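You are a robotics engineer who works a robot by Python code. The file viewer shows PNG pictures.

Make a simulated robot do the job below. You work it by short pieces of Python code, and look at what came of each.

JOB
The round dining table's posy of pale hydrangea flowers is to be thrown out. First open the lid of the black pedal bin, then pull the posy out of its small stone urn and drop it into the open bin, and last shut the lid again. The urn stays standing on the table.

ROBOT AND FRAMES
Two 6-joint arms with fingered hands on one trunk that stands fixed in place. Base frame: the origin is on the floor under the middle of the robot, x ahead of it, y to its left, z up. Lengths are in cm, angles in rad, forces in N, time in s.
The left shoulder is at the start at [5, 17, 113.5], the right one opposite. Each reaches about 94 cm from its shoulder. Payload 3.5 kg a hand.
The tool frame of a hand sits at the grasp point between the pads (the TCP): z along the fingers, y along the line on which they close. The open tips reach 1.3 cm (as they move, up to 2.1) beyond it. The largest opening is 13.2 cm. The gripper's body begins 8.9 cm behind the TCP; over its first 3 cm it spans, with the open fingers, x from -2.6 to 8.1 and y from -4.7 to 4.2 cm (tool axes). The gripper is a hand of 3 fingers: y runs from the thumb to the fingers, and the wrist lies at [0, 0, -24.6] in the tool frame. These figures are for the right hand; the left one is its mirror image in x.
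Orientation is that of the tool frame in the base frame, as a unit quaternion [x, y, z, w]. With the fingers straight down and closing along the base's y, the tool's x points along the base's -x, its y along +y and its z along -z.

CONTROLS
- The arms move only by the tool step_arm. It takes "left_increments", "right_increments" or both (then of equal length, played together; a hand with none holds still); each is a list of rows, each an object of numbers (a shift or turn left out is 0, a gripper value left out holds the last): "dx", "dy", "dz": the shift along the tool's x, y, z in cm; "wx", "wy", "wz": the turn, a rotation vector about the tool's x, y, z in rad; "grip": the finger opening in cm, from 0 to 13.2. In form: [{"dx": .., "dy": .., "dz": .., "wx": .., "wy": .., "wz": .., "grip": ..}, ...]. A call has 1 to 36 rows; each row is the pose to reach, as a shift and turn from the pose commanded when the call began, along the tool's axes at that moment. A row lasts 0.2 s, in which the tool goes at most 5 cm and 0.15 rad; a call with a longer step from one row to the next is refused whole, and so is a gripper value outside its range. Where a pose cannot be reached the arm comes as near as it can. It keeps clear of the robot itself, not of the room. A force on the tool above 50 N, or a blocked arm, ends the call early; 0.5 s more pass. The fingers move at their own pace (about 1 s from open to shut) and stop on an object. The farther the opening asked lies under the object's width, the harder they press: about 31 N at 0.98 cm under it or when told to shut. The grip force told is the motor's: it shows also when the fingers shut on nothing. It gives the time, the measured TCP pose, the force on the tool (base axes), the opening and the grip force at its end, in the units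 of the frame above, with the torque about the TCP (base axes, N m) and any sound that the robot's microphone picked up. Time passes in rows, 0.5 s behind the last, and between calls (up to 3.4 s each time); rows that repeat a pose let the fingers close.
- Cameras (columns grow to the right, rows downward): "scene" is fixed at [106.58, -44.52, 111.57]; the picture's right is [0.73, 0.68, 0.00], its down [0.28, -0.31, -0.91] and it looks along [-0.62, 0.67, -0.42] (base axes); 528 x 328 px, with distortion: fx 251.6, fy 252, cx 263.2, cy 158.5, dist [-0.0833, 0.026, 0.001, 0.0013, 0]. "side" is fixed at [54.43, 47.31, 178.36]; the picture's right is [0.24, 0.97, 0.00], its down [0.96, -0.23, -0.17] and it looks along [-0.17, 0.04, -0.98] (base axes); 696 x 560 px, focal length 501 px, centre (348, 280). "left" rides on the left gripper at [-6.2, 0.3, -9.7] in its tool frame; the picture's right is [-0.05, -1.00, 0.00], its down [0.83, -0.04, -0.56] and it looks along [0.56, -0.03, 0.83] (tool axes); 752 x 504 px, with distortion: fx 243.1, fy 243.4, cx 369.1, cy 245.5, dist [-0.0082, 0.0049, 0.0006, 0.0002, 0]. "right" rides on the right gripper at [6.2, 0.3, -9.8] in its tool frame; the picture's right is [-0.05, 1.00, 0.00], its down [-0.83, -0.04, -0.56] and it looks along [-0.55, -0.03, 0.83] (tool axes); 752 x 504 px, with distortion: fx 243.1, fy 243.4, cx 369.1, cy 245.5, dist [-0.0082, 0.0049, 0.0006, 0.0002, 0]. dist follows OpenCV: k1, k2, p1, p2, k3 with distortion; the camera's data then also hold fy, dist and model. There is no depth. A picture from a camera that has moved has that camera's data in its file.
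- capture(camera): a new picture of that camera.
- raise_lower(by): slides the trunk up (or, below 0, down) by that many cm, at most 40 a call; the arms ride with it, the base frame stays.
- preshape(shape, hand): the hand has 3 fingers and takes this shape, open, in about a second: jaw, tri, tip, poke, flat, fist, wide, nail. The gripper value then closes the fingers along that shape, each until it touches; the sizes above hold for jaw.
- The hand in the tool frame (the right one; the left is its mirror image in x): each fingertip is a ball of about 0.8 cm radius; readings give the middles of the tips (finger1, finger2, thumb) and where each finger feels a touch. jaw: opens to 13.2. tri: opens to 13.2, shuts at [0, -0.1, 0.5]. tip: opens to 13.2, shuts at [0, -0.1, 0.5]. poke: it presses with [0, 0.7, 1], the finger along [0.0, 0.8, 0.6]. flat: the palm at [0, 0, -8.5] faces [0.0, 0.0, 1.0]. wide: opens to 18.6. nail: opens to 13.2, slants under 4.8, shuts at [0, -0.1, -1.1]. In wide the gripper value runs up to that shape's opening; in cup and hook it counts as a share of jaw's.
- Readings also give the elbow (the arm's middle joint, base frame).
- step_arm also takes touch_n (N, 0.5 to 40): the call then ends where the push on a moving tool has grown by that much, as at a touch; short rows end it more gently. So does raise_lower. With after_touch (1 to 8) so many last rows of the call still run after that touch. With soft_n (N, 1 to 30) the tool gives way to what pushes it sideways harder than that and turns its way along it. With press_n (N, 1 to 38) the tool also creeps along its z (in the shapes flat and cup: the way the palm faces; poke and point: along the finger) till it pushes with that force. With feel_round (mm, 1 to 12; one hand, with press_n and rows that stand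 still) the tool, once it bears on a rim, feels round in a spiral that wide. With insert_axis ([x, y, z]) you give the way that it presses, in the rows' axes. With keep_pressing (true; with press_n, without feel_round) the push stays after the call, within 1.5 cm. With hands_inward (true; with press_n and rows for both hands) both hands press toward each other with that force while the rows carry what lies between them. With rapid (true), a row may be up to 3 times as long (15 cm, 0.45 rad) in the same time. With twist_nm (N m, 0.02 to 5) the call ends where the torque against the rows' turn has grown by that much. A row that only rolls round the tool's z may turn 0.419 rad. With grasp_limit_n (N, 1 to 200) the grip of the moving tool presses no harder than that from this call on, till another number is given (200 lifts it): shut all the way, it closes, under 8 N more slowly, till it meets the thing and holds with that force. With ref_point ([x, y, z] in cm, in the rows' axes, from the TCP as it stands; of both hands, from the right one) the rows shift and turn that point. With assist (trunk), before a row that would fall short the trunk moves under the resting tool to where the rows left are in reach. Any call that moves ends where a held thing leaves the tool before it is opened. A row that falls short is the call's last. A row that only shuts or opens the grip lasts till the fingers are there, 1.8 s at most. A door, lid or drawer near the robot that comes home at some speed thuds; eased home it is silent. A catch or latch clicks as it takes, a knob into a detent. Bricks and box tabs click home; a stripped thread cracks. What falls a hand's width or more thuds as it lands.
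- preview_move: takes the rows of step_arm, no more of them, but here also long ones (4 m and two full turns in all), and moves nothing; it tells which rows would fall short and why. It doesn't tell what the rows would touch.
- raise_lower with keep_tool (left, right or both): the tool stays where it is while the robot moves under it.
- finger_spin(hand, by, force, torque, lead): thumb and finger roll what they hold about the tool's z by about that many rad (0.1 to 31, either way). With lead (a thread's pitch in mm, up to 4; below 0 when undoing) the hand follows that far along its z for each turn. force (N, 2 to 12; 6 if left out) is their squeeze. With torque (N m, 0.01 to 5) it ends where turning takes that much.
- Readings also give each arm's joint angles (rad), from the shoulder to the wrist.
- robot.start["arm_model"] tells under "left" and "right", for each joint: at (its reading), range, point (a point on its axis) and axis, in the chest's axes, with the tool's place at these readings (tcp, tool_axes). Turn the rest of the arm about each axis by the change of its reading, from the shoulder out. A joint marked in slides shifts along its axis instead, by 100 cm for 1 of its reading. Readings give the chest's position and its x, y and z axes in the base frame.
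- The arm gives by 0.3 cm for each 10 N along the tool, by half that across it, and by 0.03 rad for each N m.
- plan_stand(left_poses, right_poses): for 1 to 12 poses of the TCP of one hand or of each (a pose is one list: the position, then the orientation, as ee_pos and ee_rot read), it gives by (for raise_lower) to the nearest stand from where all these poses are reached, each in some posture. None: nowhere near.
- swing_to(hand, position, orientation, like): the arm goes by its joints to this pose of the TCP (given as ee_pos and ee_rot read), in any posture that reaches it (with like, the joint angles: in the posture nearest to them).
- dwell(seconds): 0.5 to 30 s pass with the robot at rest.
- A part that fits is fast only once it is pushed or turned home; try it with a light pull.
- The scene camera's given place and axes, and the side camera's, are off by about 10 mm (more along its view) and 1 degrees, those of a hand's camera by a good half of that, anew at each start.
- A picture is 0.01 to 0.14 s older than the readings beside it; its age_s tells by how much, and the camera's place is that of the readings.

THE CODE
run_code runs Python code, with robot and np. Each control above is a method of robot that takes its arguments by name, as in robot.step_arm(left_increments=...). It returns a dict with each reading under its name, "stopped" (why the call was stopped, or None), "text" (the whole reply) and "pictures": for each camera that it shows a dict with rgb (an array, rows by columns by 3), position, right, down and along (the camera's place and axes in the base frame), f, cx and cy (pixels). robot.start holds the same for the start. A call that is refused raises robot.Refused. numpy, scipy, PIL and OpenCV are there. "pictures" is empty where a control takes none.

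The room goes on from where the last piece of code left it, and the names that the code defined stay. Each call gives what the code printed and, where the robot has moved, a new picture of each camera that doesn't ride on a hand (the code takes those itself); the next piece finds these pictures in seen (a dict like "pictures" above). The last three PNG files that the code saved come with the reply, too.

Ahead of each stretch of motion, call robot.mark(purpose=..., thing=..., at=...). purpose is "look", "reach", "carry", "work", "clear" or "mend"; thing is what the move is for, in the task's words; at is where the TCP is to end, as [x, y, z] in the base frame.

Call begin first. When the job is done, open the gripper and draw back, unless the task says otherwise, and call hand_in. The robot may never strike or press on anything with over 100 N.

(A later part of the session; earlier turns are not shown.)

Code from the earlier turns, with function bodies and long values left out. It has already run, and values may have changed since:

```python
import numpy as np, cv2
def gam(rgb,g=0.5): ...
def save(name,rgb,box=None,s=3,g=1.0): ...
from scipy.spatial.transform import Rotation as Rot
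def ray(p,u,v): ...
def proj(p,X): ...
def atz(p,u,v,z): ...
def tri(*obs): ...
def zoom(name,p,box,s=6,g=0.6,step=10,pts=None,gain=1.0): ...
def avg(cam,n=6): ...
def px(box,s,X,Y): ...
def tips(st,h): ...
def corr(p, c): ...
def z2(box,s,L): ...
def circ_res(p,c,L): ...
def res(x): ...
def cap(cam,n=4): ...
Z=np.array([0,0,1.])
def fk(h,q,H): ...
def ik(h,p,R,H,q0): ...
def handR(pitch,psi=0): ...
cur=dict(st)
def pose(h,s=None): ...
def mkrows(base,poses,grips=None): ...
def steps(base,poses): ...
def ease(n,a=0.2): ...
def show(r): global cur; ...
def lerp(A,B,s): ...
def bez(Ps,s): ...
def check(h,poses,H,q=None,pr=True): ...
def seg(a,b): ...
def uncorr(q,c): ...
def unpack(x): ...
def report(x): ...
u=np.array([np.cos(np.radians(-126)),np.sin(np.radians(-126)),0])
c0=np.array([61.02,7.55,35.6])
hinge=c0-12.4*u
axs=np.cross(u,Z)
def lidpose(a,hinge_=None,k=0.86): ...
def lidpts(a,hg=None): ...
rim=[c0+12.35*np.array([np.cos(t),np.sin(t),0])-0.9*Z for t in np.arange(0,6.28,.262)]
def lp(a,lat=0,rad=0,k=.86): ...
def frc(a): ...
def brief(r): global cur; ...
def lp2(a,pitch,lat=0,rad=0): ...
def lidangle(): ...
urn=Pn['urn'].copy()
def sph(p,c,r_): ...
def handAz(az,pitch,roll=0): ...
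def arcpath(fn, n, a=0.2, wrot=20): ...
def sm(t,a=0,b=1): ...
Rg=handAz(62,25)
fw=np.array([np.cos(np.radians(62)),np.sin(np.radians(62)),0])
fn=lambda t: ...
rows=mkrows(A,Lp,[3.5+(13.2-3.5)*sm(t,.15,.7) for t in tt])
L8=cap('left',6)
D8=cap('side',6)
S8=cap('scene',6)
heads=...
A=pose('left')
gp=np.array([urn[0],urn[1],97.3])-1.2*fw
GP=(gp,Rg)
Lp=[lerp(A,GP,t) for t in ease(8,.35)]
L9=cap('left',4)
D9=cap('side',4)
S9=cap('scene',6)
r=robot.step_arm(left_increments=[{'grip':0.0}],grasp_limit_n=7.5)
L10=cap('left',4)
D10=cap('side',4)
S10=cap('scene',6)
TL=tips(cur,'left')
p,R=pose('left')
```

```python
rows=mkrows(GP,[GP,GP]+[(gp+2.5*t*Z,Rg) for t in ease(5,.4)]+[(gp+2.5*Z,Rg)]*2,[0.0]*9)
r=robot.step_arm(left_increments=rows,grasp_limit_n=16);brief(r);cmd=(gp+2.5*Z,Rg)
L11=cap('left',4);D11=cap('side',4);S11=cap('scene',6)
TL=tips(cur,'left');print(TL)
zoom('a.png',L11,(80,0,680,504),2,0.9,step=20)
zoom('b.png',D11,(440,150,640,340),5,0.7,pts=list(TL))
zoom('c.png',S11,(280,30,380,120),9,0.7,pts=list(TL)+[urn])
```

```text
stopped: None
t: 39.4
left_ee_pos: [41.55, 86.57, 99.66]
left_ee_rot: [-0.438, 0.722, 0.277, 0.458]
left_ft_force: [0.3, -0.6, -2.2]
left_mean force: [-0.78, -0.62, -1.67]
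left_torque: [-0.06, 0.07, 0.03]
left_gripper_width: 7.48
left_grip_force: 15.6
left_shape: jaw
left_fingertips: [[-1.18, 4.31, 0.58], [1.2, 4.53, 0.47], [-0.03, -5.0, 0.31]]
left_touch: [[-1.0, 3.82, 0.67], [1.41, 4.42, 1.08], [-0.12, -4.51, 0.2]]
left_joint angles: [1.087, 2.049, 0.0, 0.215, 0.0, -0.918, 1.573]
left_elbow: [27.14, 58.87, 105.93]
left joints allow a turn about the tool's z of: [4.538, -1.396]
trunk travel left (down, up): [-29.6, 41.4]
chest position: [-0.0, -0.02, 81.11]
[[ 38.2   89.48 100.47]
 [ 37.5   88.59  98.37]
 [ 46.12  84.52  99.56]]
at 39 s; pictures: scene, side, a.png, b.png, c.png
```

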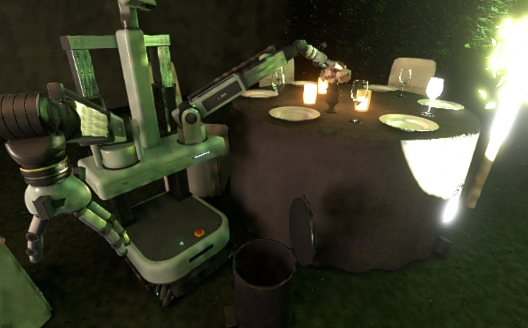

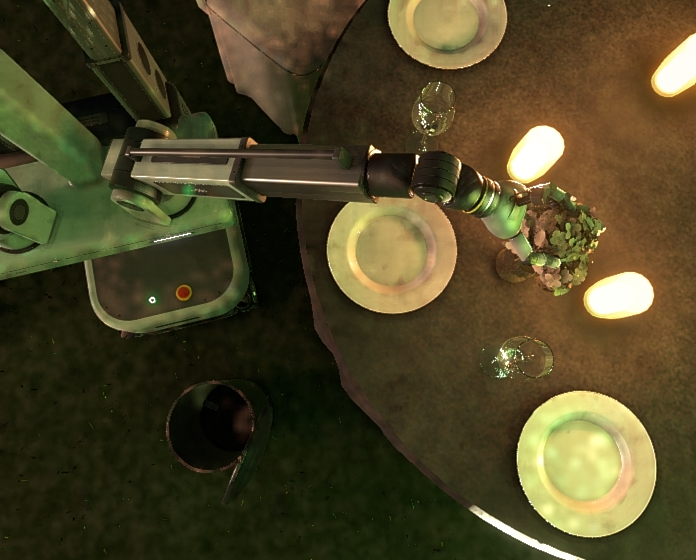

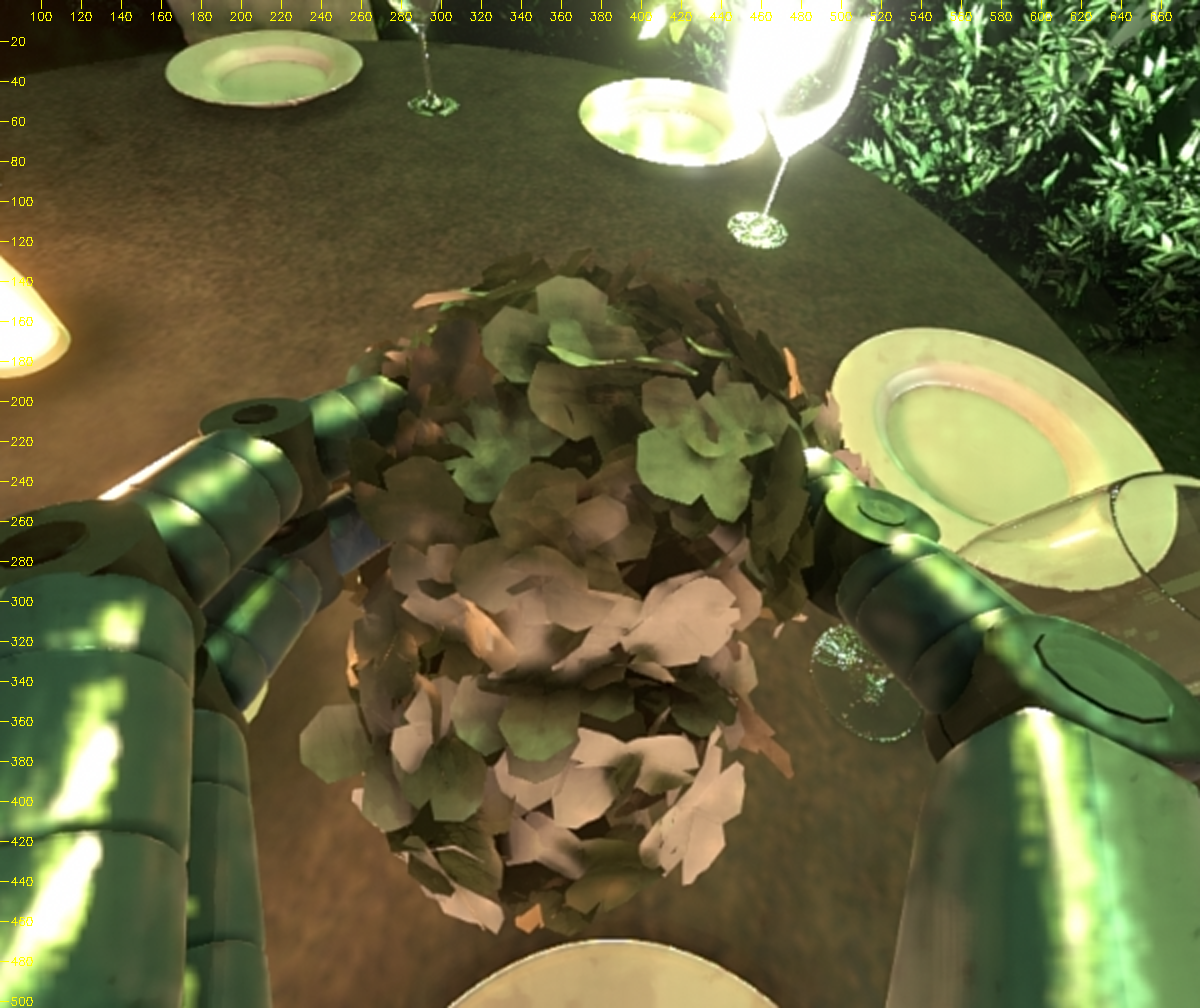

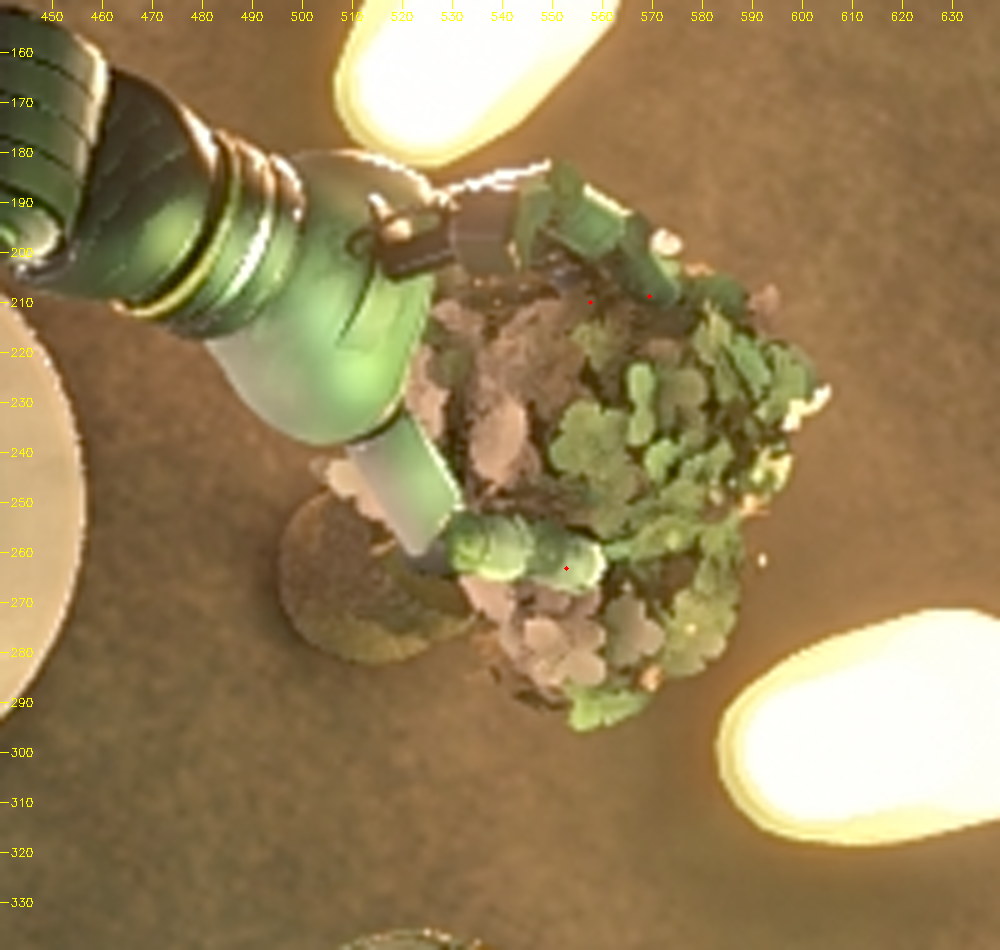

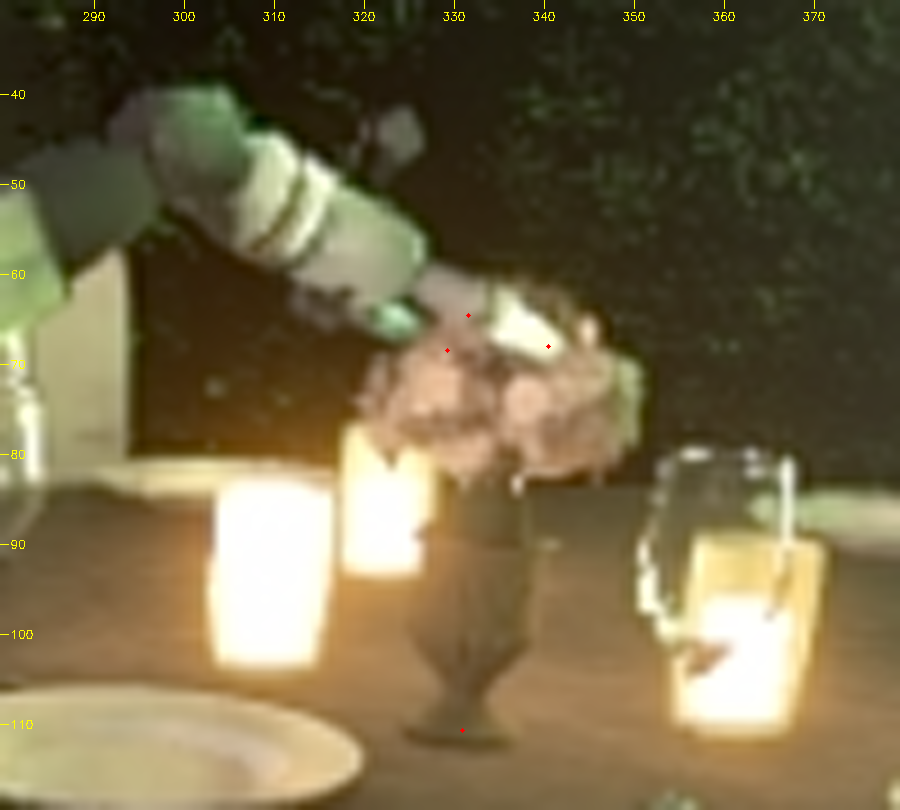

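```python
Lp=[(cmd[0]+8.5*t*Z-0.3*min(1,3*t)*fw,Rg) for t in ease(12,.25)]
check('left',Lp[-1:],81.11)
r=robot.step_arm(left_increments=mkrows(cmd,Lp+[Lp[-1]]*2));brief(r);cmd=Lp[-1]
L12=cap('left',4);D12=cap('side',4);S12=cap('scene',8)
TL=tips(cur,'left');print(TL)
zoom('a.png',L12,(80,0,680,504),2,0.9,step=20)
zoom('b.png',D12,(440,130,660,340),5,0.7,pts=list(TL))
zoom('c.png',S12,(280,15,380,120),9,0.6,pts=list(TL)+[[urn[0],urn[1],z] for z in range(76,100,2)])
```

```text
[ 41.23  86.19 108.3 ] wrist [ 30.77  66.5  118.7 ] [ 1.09  2.16  0.    0.25  0.01 -1.03  1.56] 0.25
stopped: None
t: 42.3
left_ee_pos: [41.36, 86.27, 108.25]
left_ee_rot: [-0.437, 0.721, 0.277, 0.46]
left_ft_force: [0.3, 0.4, -1.2]
left_mean force: [0.3, -0.21, -1.33]
left_torque: [-0.03, 0.03, 0.02]
left_gripper_width: 7.48
left_grip_force: 16.5
left_shape: jaw
left_fingertips: [[-1.18, 4.31, 0.58], [1.2, 4.53, 0.47], [-0.03, -5.0, 0.31]]
left_touch: [[-1.02, 3.84, 0.58], [1.22, 4.08, 0.84], [-0.15, -4.48, 0.16]]
left_joint angles: [1.086, 2.164, 0.0, 0.255, 0.0, -1.03, 1.574]
left_elbow: [27.15, 59.01, 113.55]
left joints allow a turn about the tool's z of: [4.538, -1.396]
trunk travel left (down, up): [-29.6, 41.4]
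chest position: [-0.0, -0.02, 81.11]
[[ 38.02  89.18 109.06]
 [ 37.31  88.3  106.95]
 [ 45.93  84.21 108.16]]
at 42 s; pictures: scene, side, a.png, b.png, c.png
```

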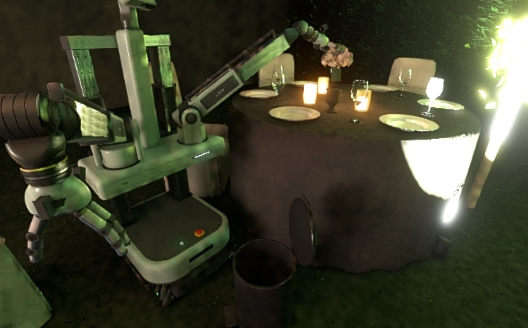

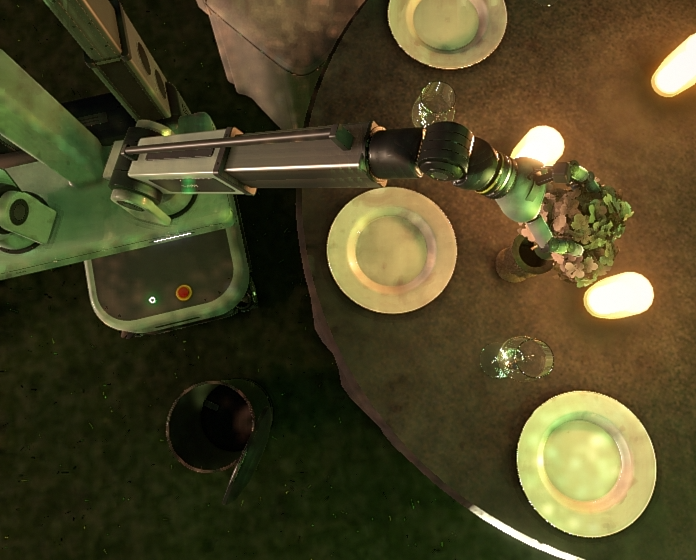

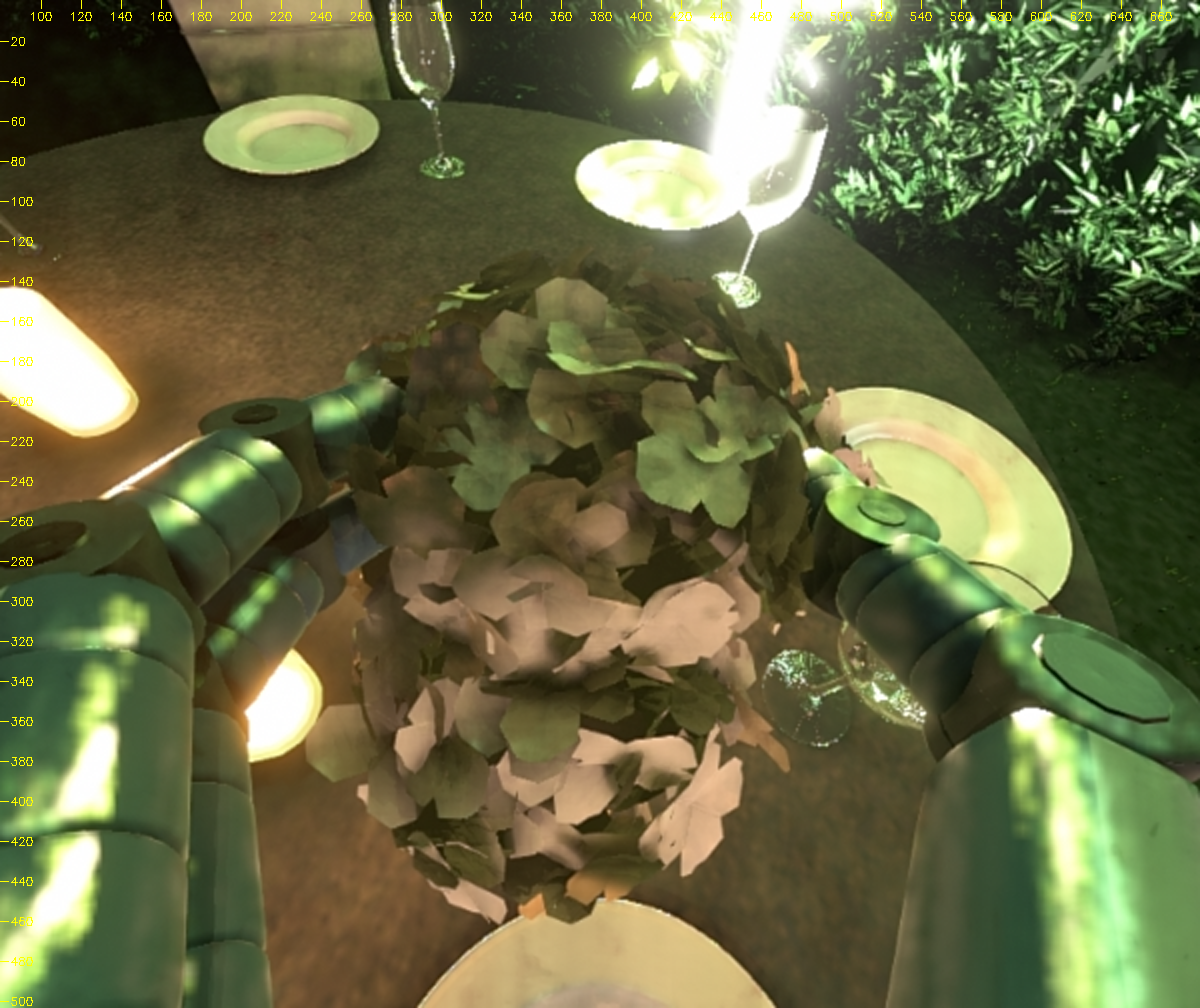

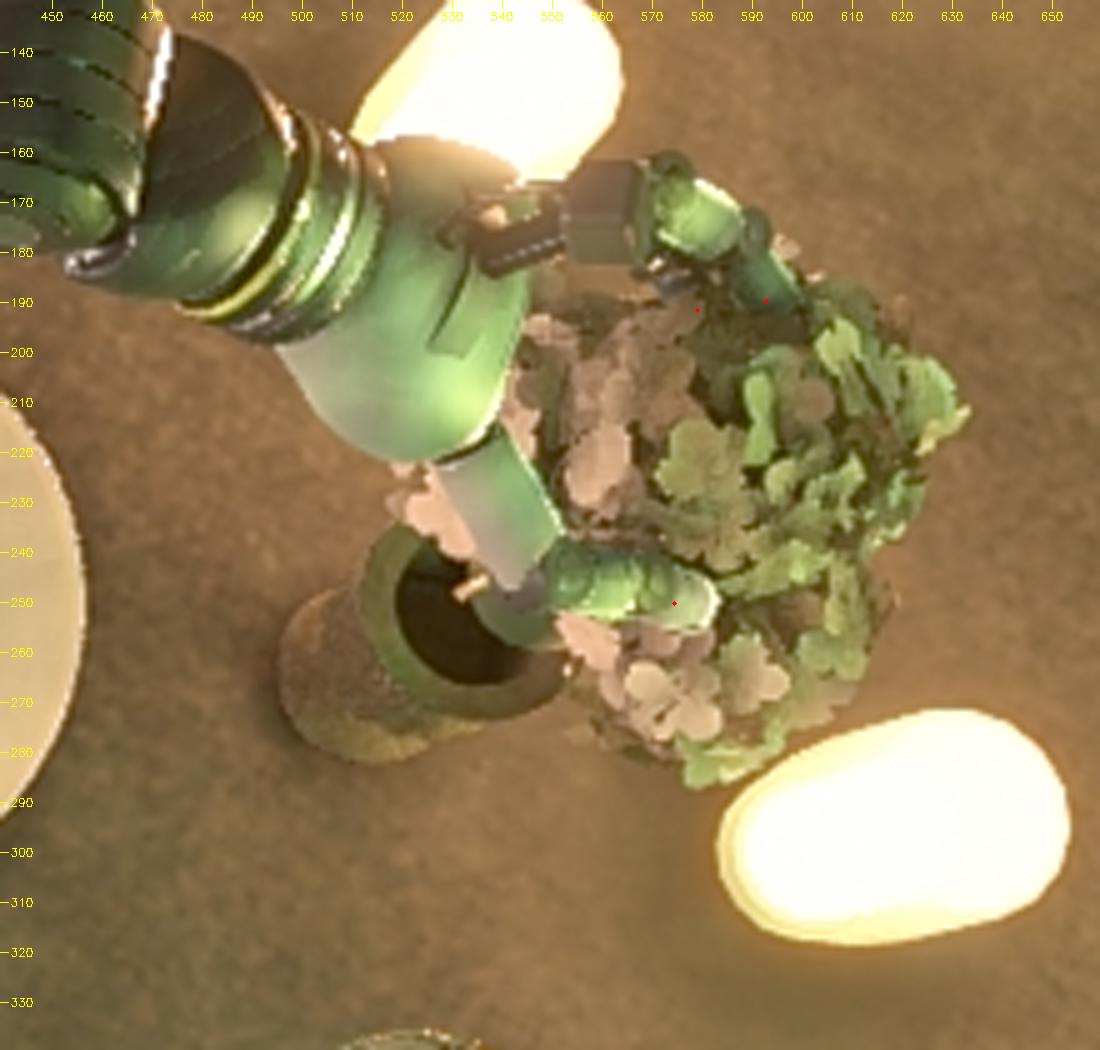

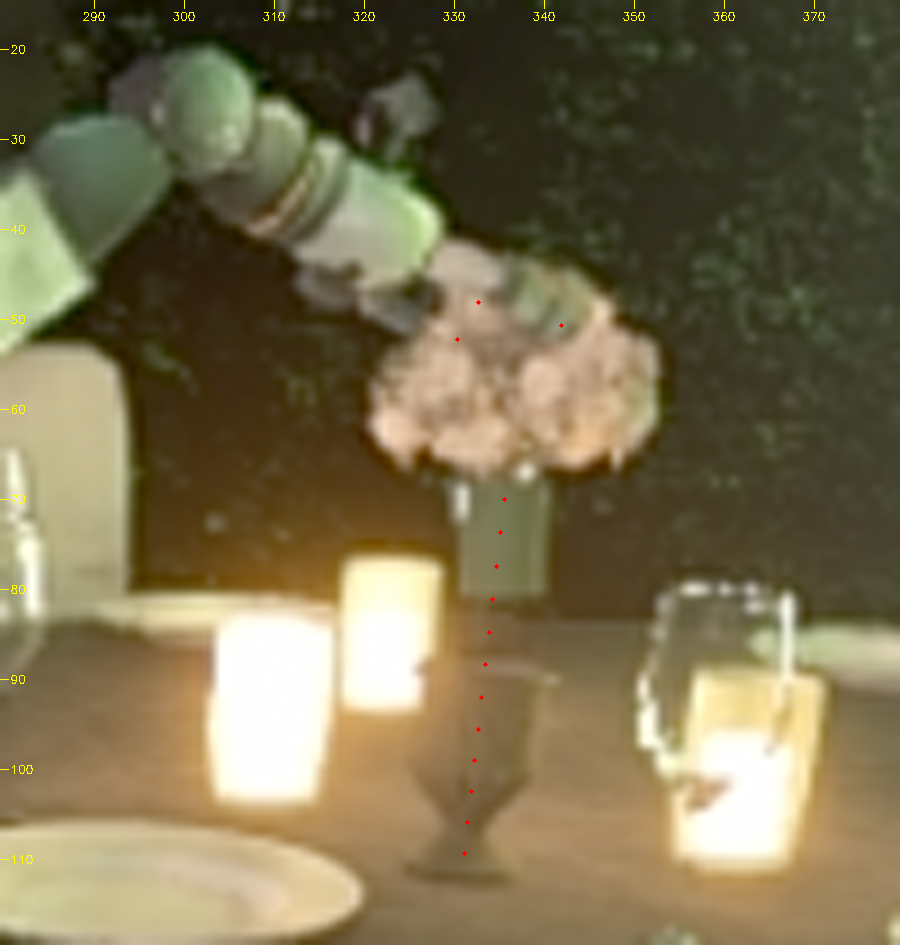

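```python
A=pose('left');dz=A[0][2]-97.3
# posy spheres in the tool frame
ps=[(h_+[0,0,dz],4.6) for h_ in heads]+[(np.array([urn[0],urn[1],z]),2.8) for z in (95,98,101)]
psT=[(A[1].T@(c-A[0]),r_) for c,r_ in ps]
lidP=np.array([hinge+Rot.from_rotvec(axs*np.radians(95)).apply(c0+rr*np.array([np.cos(t),np.sin(t),0])-.7*Z-hinge) for rr in (0,3,6,9,11,12.4) for t in np.arange(0,6.28,.1)]+lidpts(95)[-6:])
rimP=np.array([c0+rr*np.array([np.cos(t),np.sin(t),0])-z*Z for rr in (11.5,) for z in (.9,3,6,9,12) for t in np.arange(0,6.28,.05)])
def clear(p,R):
    out=[]
    Cs=[(p+R@c,r_) for c,r_ in psT]
    out.append(min(np.linalg.norm(lidP-c,axis=1).min()-r_ for c,r_ in Cs))
    out.append(min(np.linalg.norm(rimP-c,axis=1).min()-r_ for c,r_ in Cs))
    out.append(min(np.hypot(max(0,np.hypot(c[0]-32.5,c[1]-124.3)-80),max(0,c[2]-77.5))-r_ for c,r_ in Cs))
    out.append(min(np.hypot(max(0,np.hypot(c[0]-60.5,c[1]-78.5)-4.3),max(0,c[2]-95.2))-r_ for c,r_ in Cs))
    out.append(min(np.hypot(max(0,np.hypot(c[0]-urn[0],c[1]-urn[1])-4.2),max(0,c[2]-87.8))-r_ for c,r_ in Cs))
    return np.array(out)
Rd=handAz(10,44)
cl=np.mean([Rd@c for c,r_ in psT[:3]],0)
pd=c0+0.5*u-cl;pd[2]=42.5;print(pd,cl)
def fn(t):
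    return bez([A[0],[38,66,113],[66,22,112],[60,-1,82],[pd[0],pd[1]-1,62],pd],t),handAz(62-52*sm(t,0,.62),25+19*sm(t,.1,.7))
Lp,tt=arcpath(fn,34,.18);print(steps(A,Lp))
qs=check('left',Lp,81.11,pr=False)
for (p,R),q in zip(Lp,qs): print(p,q,clear(p,R))
rows=mkrows(cmd,Lp)
print(robot.preview_move(left_increments=rows)['text'])
```

```text
[60.68  7.12 42.5 ] [ 0.04  0.02 -4.35]
(np.float64(4.360512479001217), 0.06335701638779269)
[ 41.28  85.73 108.37] [ 1.09  2.17  0.    0.25  0.01 -1.03  1.57] [73.87 89.84 14.82 10.44  4.52]
[ 41.14  84.13 108.7 ] [ 1.08  2.18  0.    0.24 -0.   -1.05  1.57] [72.79 88.91 15.15 10.12  4.85]
[ 41.16  81.57 109.14] [ 1.06  2.21  0.    0.22 -0.01 -1.08  1.58] [70.97 87.35 15.59  9.65  5.3 ]
[ 41.5   78.22 109.55] [ 1.03  2.24  0.    0.2  -0.02 -1.11  1.59] [68.48 85.22 16.    9.25  6.53]
[ 42.18  74.35 109.84] [ 0.99  2.27  0.    0.18 -0.03 -1.14  1.6 ] [65.48 82.65 16.29  9.21  8.93]
[ 43.13  70.23 109.94] [ 0.93  2.31  0.    0.16 -0.05 -1.18  1.61] [62.16 79.83 16.39  9.8  12.15]
[ 44.24  66.11 109.84] [ 0.88  2.34  0.    0.14 -0.06 -1.22  1.62] [58.54 76.92 16.28 11.12 15.76]
[ 45.43  62.04 109.55] [ 0.81  2.37  0.    0.13 -0.07 -1.25  1.63] [54.9  74.01 15.97 13.13 19.06]
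[ 46.67  58.02 109.07] [ 0.74  2.39  0.    0.11 -0.09 -1.29  1.64] [51.26 71.09 15.48 14.28 21.72]
[ 47.93  54.06 108.41] [ 0.67  2.41  0.    0.1  -0.1  -1.32  1.65] [47.64 68.19 14.81 15.85 24.65]
[ 49.19  50.14 107.56] [ 0.59  2.42  0.    0.09 -0.12 -1.35  1.66] [44.05 65.3  13.95 17.95 27.78]
[ 50.44  46.28 106.53] [ 0.51  2.42  0.    0.08 -0.14 -1.38  1.68] [40.52 62.44 12.91 20.49 31.05]
[ 51.66  42.48 105.3 ] [ 0.43  2.42  0.    0.07 -0.16 -1.4   1.69] [37.06 59.6  12.2  23.36 34.42]
[ 52.85  38.74 103.87] [ 0.35  2.41  0.    0.06 -0.17 -1.41  1.71] [33.68 56.79 12.47 26.49 37.85]
[ 53.98  35.07 102.23] [ 0.27  2.4   0.    0.05 -0.19 -1.42  1.72] [30.4  53.99 13.64 29.81 41.32]
[ 55.05  31.49 100.37] [ 0.19  2.37  0.    0.04 -0.2  -1.42  1.74] [27.21 51.2  15.49 33.25 44.8 ]
[56.05 28.01 98.27] [ 0.11  2.34  0.    0.03 -0.21 -1.42  1.76] [24.17 48.4  17.13 36.74 48.26]
[56.98 24.65 95.92] [ 0.04  2.3   0.    0.03 -0.22 -1.4   1.78] [21.31 45.57 18.23 40.17 51.69]
[57.81 21.45 93.31] [-0.02  2.25  0.    0.02 -0.23 -1.38  1.8 ] [18.7  42.7  19.78 43.47 55.06]
[58.54 18.42 90.41] [-0.08  2.19  0.    0.01 -0.24 -1.35  1.83] [16.42 39.76 21.68 46.59 58.29]
[59.17 15.62 87.22] [-0.14  2.12  0.    0.01 -0.26 -1.31  1.87] [14.62 36.72 23.81 49.48 61.25]
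[59.68 13.1  83.75] [-0.19  2.04  0.    0.   -0.28 -1.26  1.92] [13.45 33.54 26.06 52.06 63.87]
[60.07 10.92 80.01] [-0.24  1.96  0.   -0.   -0.32 -1.21  1.98] [10.85 30.19 28.26 54.27 66.08]
[60.35  9.12 76.05] [-0.28  1.87  0.   -0.01 -0.36 -1.14  2.05] [ 8.6  26.59 30.06 56.08 67.88]
[60.52  7.75 71.92] [-0.31  1.76  0.   -0.01 -0.4  -1.06  2.13] [ 7.19 22.73 31.43 57.46 69.25]
[60.62  6.8  67.66] [-0.34  1.66  0.   -0.02 -0.44 -0.97  2.2 ] [ 6.44 18.7  32.37 58.41 70.19]
[60.66  6.27 63.33] [-0.35  1.55  0.   -0.01 -0.48 -0.88  2.27] [ 6.35 14.67 32.9  58.95 70.72]
[60.67  6.09 58.98] [-0.35  1.45  0.   -0.01 -0.53 -0.79  2.35] [ 6.08 10.86 33.07 59.12 70.89]
[60.66  6.2  54.67] [-0.35  1.34  0.   -0.   -0.59 -0.7   2.43] [ 5.7   7.62 32.96 59.01 70.78]
[60.67  6.48 50.69] [-0.34  1.25  0.    0.01 -0.65 -0.62  2.51] [ 5.04  5.6  32.69 58.73 70.51]
[60.67  6.77 47.29] [-0.34  1.18  0.    0.02 -0.72 -0.56  2.58] [ 4.5   5.16 32.41 58.44 70.23]
[60.68  6.98 44.69] [-0.33  1.12  0.    0.03 -0.78 -0.52  2.65] [ 4.11  3.59 32.21 58.23 70.03]
[60.68  7.09 43.06] [-0.33  1.09  0.    0.03 -0.82 -0.49  2.69] [ 3.91  2.82 32.11 58.12 69.93]
[60.68  7.12 42.5 ] [-0.33  1.08  0.    0.04 -0.83 -0.49  2.71] [ 3.81  2.62 32.08 58.09 69.9 ]
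left hand would fall short: row 11, 12, 13, 24, 25, 26, 27, 28, 29, 30, 31, 32, 33, 34 (row 11: joint 2 at its end (1 is at the shoulder); short by 1.1 cm and 0.017 rad; another posture of the arm reaches the last pose; with assist the robot looks for a place from which the rows are in reach)
left fingertips at the last pose, as now bent (base frame): [[61.6, 11.6, 43.1], [59.9, 11.5, 41.5], [62.3, 2.3, 42.4]]
at 42 s; pictures: scene, side
```

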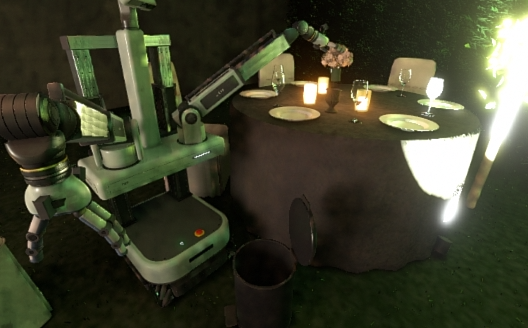

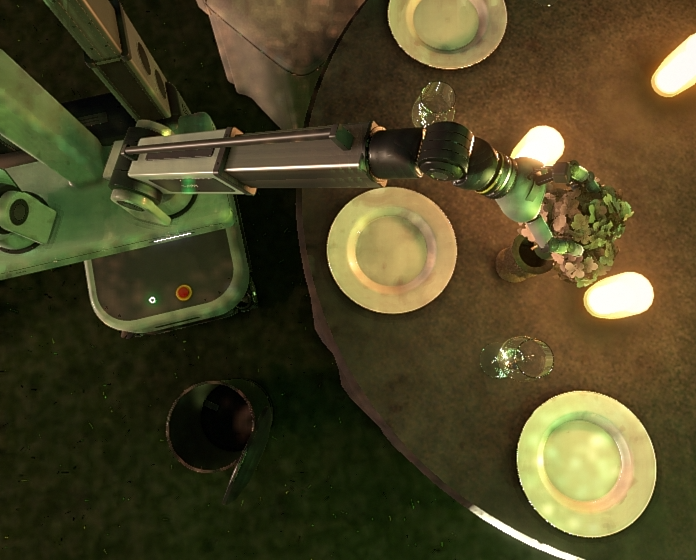

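```python
Rd=handAz(14,52)
cl=np.mean([Rd@c for c,r_ in psT[:3]],0)
pd=c0+0.3*u-cl;pd[2]=42.5;print(pd,cl)
def fn(t):
    return bez([A[0],[38,66,110],[68,25,102],[62,-1,78],[pd[0]+.5,pd[1]-1,60],pd],t),handAz(62-48*sm(t,0,.62),25+27*sm(t,.1,.7))
Lp,tt=arcpath(fn,34,.18);print(steps(A,Lp))
qs=check('left',Lp,81.11,pr=False)
for (p,R),q in zip(Lp,qs): print(p,q,clear(p,R))
rows=mkrows(cmd,Lp)
print(robot.preview_move(left_increments=rows)['text'])
```

```text
[61.39  7.43 42.5 ] [-0.55 -0.12 -4.32]
(np.float64(4.202284752065301), 0.06046738618315162)
[ 41.28  85.74 108.29] [ 1.09  2.17  0.    0.25  0.01 -1.03  1.57] [73.84 89.79 14.74 10.4   4.44]
[ 41.15  84.17 108.39] [ 1.08  2.18  0.    0.24 -0.   -1.05  1.57] [72.65 88.73 14.84  9.93  4.54]
[ 41.19  81.66 108.44] [ 1.06  2.2   0.    0.22 -0.01 -1.07  1.58] [70.65 86.94 14.89  9.18  4.6 ]
[ 41.57  78.42 108.37] [ 1.03  2.22  0.    0.2  -0.03 -1.09  1.6 ] [67.94 84.52 14.82  8.36  5.39]
[ 42.31  74.69 108.13] [ 0.98  2.25  0.    0.17 -0.04 -1.12  1.61] [64.7  81.63 14.58  7.81  7.47]
[ 43.33  70.75 107.69] [ 0.93  2.27  0.    0.15 -0.06 -1.14  1.62] [61.13 78.47 14.14  7.89 10.5 ]
[ 44.5   66.84 107.11] [ 0.88  2.29  0.    0.13 -0.07 -1.17  1.63] [57.46 75.23 13.54  8.81 14.  ]
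[ 45.75  63.   106.38] [ 0.81  2.31  0.    0.11 -0.09 -1.21  1.65] [53.64 72.   12.8  10.57 16.14]
[ 47.05  59.22 105.52] [ 0.75  2.33  0.    0.1  -0.11 -1.24  1.66] [49.78 68.77 11.93 11.82 18.66]
[ 48.37  55.49 104.54] [ 0.67  2.34  0.    0.09 -0.13 -1.27  1.68] [45.95 65.58 10.93 13.26 21.51]
[ 49.68  51.81 103.44] [ 0.6   2.34  0.    0.07 -0.15 -1.3   1.69] [42.16 62.43  9.82 15.32 24.6 ]
[ 50.98  48.18 102.21] [ 0.53  2.34  0.    0.06 -0.17 -1.33  1.71] [38.43 59.34  8.59 17.87 27.87]
[ 52.25  44.59 100.85] [ 0.45  2.34  0.    0.05 -0.18 -1.35  1.73] [34.77 56.3   7.47 20.79 31.26]
[53.49 41.05 99.36] [ 0.37  2.33  0.    0.05 -0.2  -1.37  1.75] [31.21 53.33  7.68 23.97 34.74]
[54.67 37.56 97.72] [ 0.3   2.31  0.    0.04 -0.21 -1.39  1.77] [27.76 50.42  9.21 27.28 38.26]
[55.8  34.13 95.94] [ 0.22  2.28  0.    0.04 -0.22 -1.4   1.79] [24.47 47.58 11.38 30.64 41.82]
[56.87 30.77 94.  ] [ 0.15  2.25  0.    0.03 -0.23 -1.4   1.81] [21.33 44.8  12.13 34.01 45.39]
[57.86 27.48 91.88] [ 0.09  2.22  0.    0.03 -0.24 -1.4   1.83] [18.43 42.07 13.65 37.36 48.95]
[58.77 24.28 89.58] [ 0.03  2.17  0.    0.03 -0.24 -1.39  1.85] [15.85 39.38 15.75 40.63 52.39]
[59.58 21.2  87.05] [-0.03  2.12  0.    0.03 -0.25 -1.38  1.87] [13.73 36.71 18.25 43.81 55.68]
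[60.29 18.26 84.3 ] [-0.09  2.07  0.    0.03 -0.26 -1.36  1.9 ] [12.22 34.02 20.99 46.85 58.79]
[60.89 15.5  81.28] [-0.14  2.    0.    0.03 -0.26 -1.33  1.94] [10.59 31.28 23.82 49.68 61.65]
[61.36 12.99 78.  ] [-0.19  1.93  0.    0.03 -0.28 -1.3   1.99] [ 8.01 28.43 26.39 52.25 64.22]
[61.69 10.8  74.45] [-0.23  1.85  0.    0.03 -0.31 -1.25  2.05] [ 6.19 25.37 28.58 54.47 66.41]
[61.89  9.01 70.66] [-0.27  1.77  0.    0.03 -0.33 -1.19  2.12] [ 5.48 21.95 30.36 56.28 68.19]
[61.97  7.68 66.67] [-0.3   1.68  0.    0.02 -0.36 -1.12  2.18] [ 5.36 18.19 31.67 57.61 69.49]
[61.94  6.84 62.56] [-0.32  1.59  0.    0.02 -0.39 -1.04  2.24] [ 5.67 14.29 32.47 58.45 70.3 ]
[61.85  6.46 58.37] [-0.33  1.49  0.    0.02 -0.42 -0.96  2.29] [ 5.75 10.49 32.81 58.82 70.63]
[61.73  6.48 54.22] [-0.33  1.4   0.    0.03 -0.45 -0.87  2.34] [ 5.4   7.16 32.77 58.8  70.59]
[61.61  6.73 50.39] [-0.32  1.32  0.    0.03 -0.48 -0.8   2.39] [ 4.9   4.93 32.49 58.54 70.31]
[61.52  7.04 47.12] [-0.32  1.25  0.    0.04 -0.51 -0.73  2.43] [ 4.43  4.24 32.17 58.23 69.99]
[61.45  7.27 44.61] [-0.31  1.2   0.    0.05 -0.54 -0.68  2.46] [ 4.04  3.48 31.92 58.   69.74]
[61.4   7.39 43.04] [-0.31  1.17  0.    0.06 -0.56 -0.66  2.48] [ 3.84  2.82 31.8  57.88 69.62]
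[61.39  7.43 42.5 ] [-0.31  1.15  0.    0.06 -0.57 -0.65  2.49] [ 3.77  2.66 31.76 57.84 69.58]
every row is in reach
left fingertips at the last pose, as now bent (base frame): [[62.1, 11.9, 43.0], [60.1, 11.7, 41.6], [63.3, 2.7, 42.4]]
at 42 s; pictures: scene, side
```

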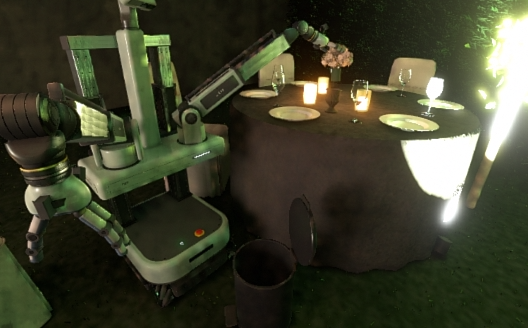

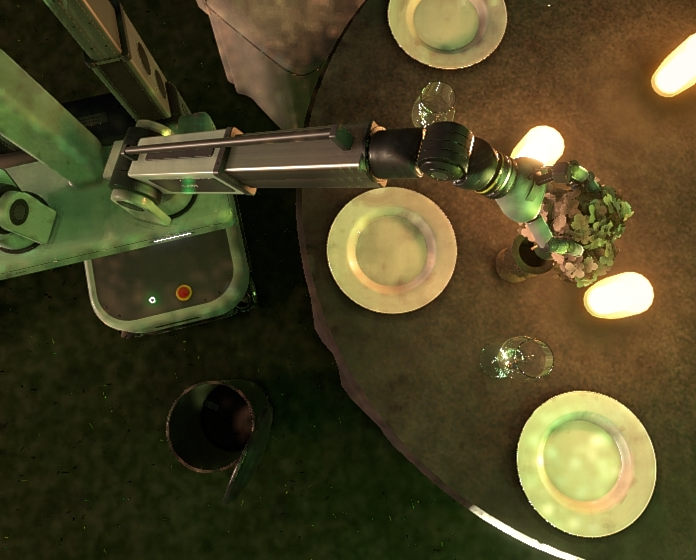

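```python
pd[2]=39.5
Lp,tt=arcpath(fn,35,.18);print(steps(A,Lp),np.min([clear(*x) for x in Lp],0))
rows=mkrows(cmd,Lp)
pv=robot.preview_move(left_increments=rows)['text'];print(pv)
assert pv.startswith('every row')
robot.mark(purpose='carry',thing='posy into the open bin',at=[float(x) for x in pd])
r=robot.step_arm(left_increments=rows);brief(r);cmd=Lp[-1]
L13=cap('left',4);D13=cap('side',4);S13=cap('scene',6)
zoom('a.png',L13,(0,0,752,504),2,0.6,step=50,pts=rim)
zoom('b.png',D13,(110,360,300,510),6,0.55,gain=2,pts=rim)
zoom('c.png',S13,(190,170,350,328),6,0.55,gain=2,pts=rim)
```

```text
(np.float64(4.177281477016187), 0.06004472957406034) [3.69 2.21 7.55 7.84 4.44]
every row is in reach
left fingertips at the last pose, as now bent (base frame): [[62.1, 11.9, 40.0], [60.1, 11.6, 38.6], [63.3, 2.7, 39.4]]
stopped: None
t: 49.8
left_ee_pos: [61.83, 7.45, 39.72]
left_ee_rot: [-0.115, 0.938, 0.039, 0.324]
left_ft_force: [-0.6, 0.6, -2.7]
left_torque: [0.03, -0.01, 0.01]
left_gripper_width: 7.43
left_grip_force: 16.0
left_shape: jaw
left_fingertips: [[-1.14, 4.17, 0.51], [1.21, 4.39, 0.49], [-0.03, -5.0, 0.31]]
left_touch: [[-0.97, 3.72, 0.6], [1.04, 3.91, 0.63], [-0.08, -4.47, 0.23]]
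left_joint angles: [-0.304, 1.11, 0.0, 0.073, -0.599, -0.604, 2.531]
left_elbow: [38.26, 6.6, 63.58]
left joints allow a turn about the tool's z of: [5.411, -0.349]
trunk travel left (down, up): [-29.6, 41.4]
chest position: [0.02, -0.08, 81.11]
at 50 s; pictures: scene, side, a.png, b.png, c.png
```

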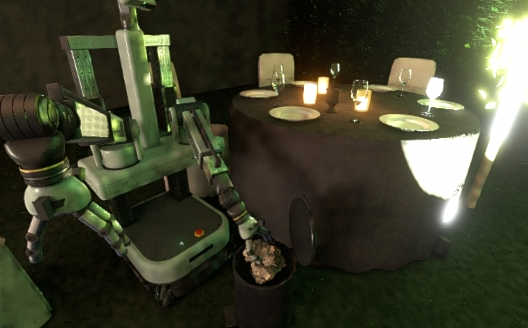

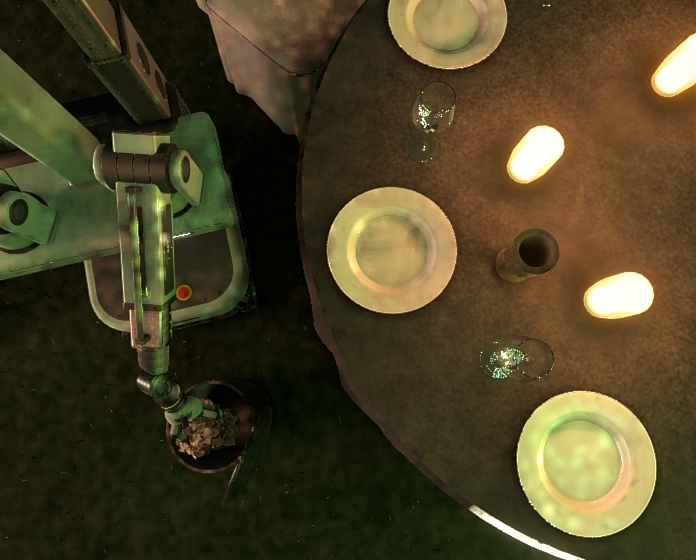

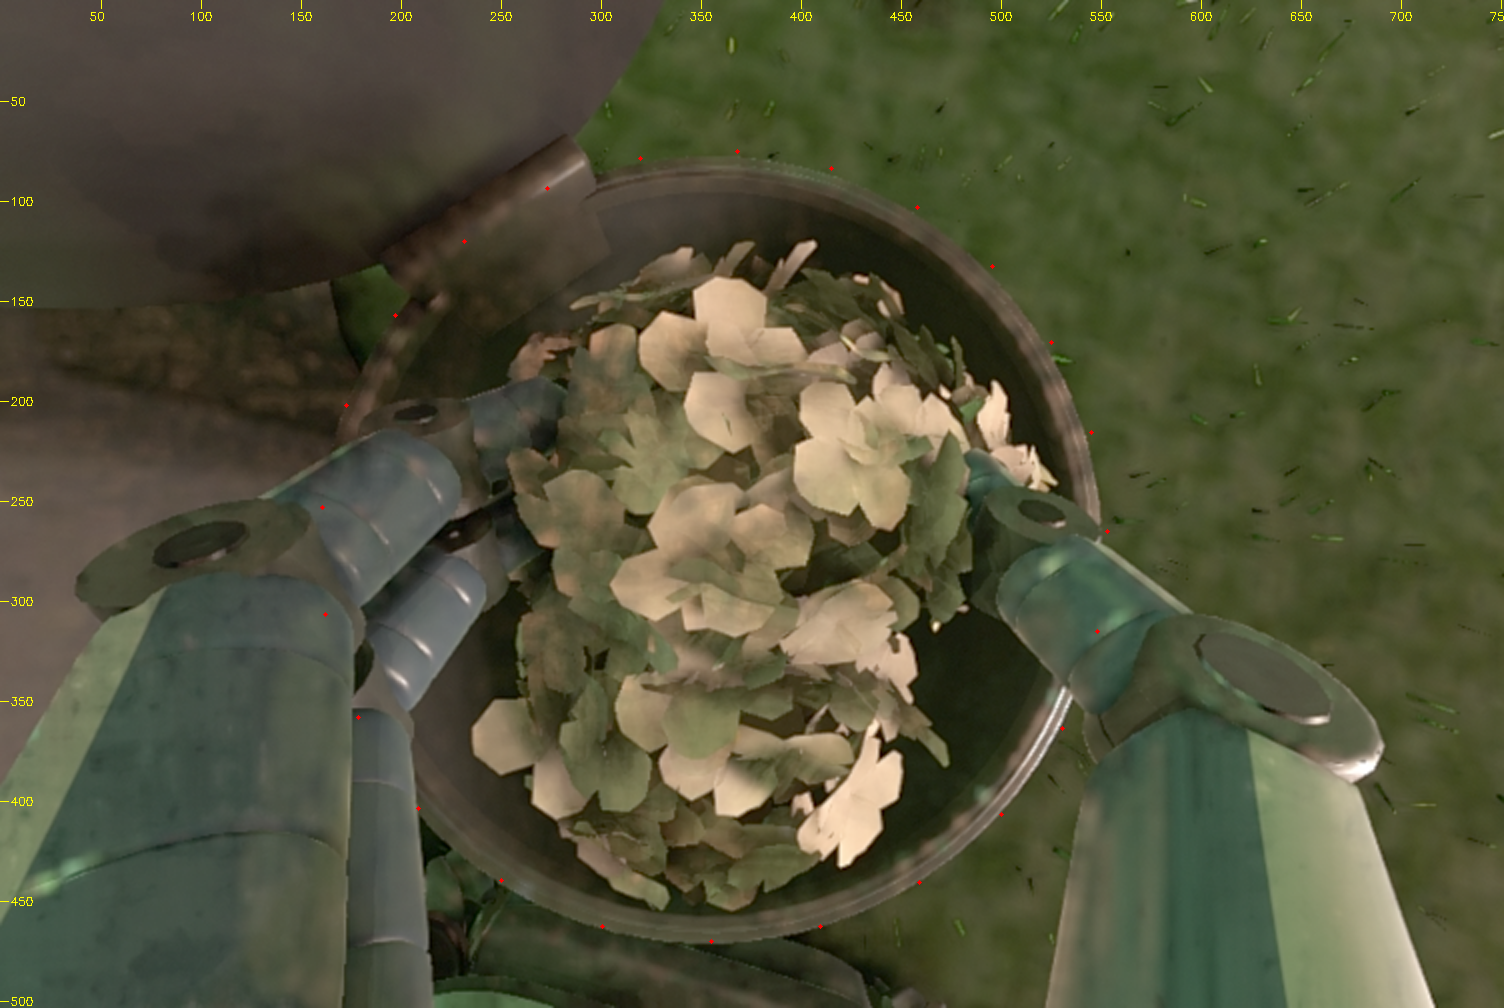

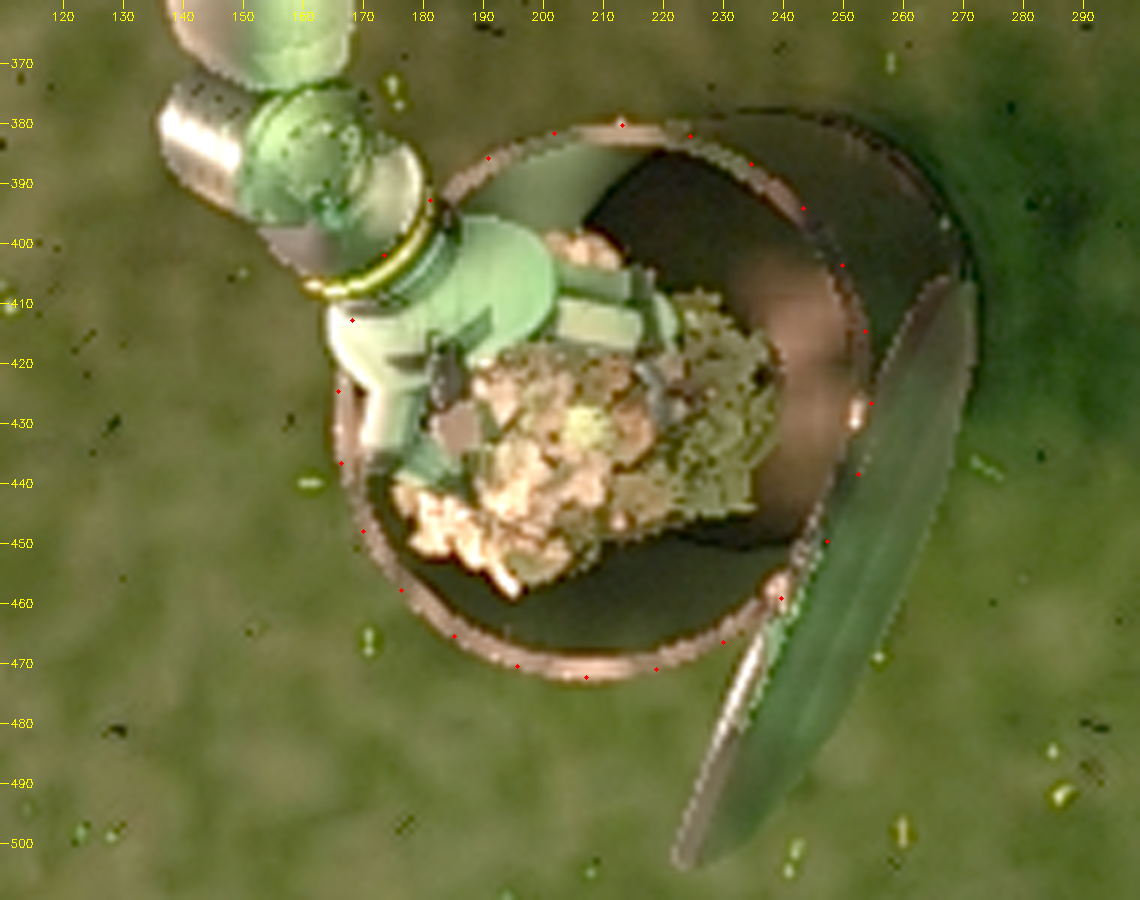

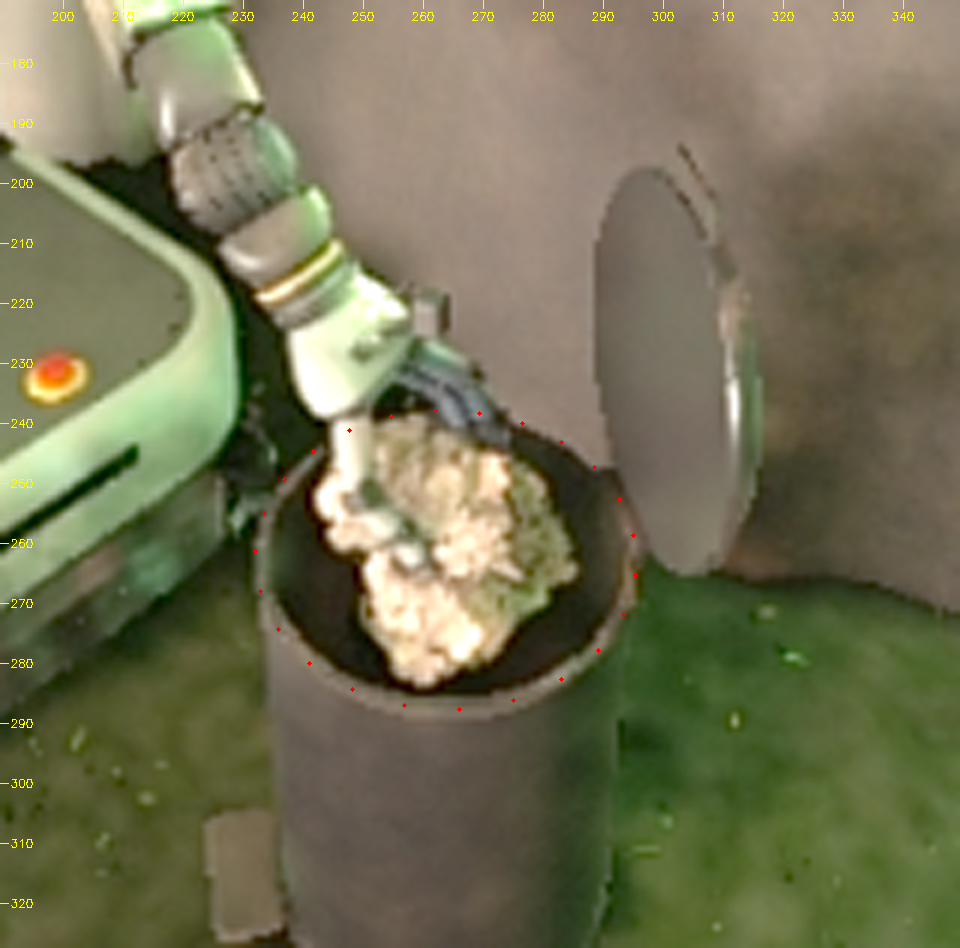

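```python
robot.mark(purpose='clear',thing='drop the posy into the bin',at=[float(x) for x in pd])
r=robot.step_arm(left_increments=[{'grip':11.0}]);brief(r)
L14=cap('left',4);D14=cap('side',4);S14=cap('scene',6)
zoom('a.png',L14,(0,0,752,504),2,0.6,step=50,pts=rim)
zoom('b.png',D14,(110,360,300,510),6,0.55,gain=2,pts=rim+lidpts(95))
zoom('c.png',S14,(190,170,350,328),6,0.55,gain=2,pts=rim+lidpts(95))
```

```text
stopped: None
t: 51.2
left_ee_pos: [61.82, 7.43, 39.73]
left_ee_rot: [-0.115, 0.938, 0.039, 0.324]
left_ft_force: [-0.1, 0.1, -0.3]
left_mean force: [-0.06, -0.21, -0.65]
left_torque: [0.0, -0.02, -0.02]
left_gripper_width: 11.09
left_grip_force: 0.1
left_shape: jaw
left_fingertips: [[-1.23, 6.28, 0.62], [1.21, 6.27, 0.59], [0.02, -6.35, 0.45]]
left_joint angles: [-0.304, 1.108, 0.0, 0.073, -0.599, -0.604, 2.529]
left_elbow: [38.7, 6.26, 63.67]
left joints allow a turn about the tool's z of: [5.411, -0.349]
trunk travel left (down, up): [-29.6, 41.4]
chest position: [0.06, -0.06, 81.05]
heard: thud
at 51 s; pictures: scene, side, a.png, b.png, c.png
```

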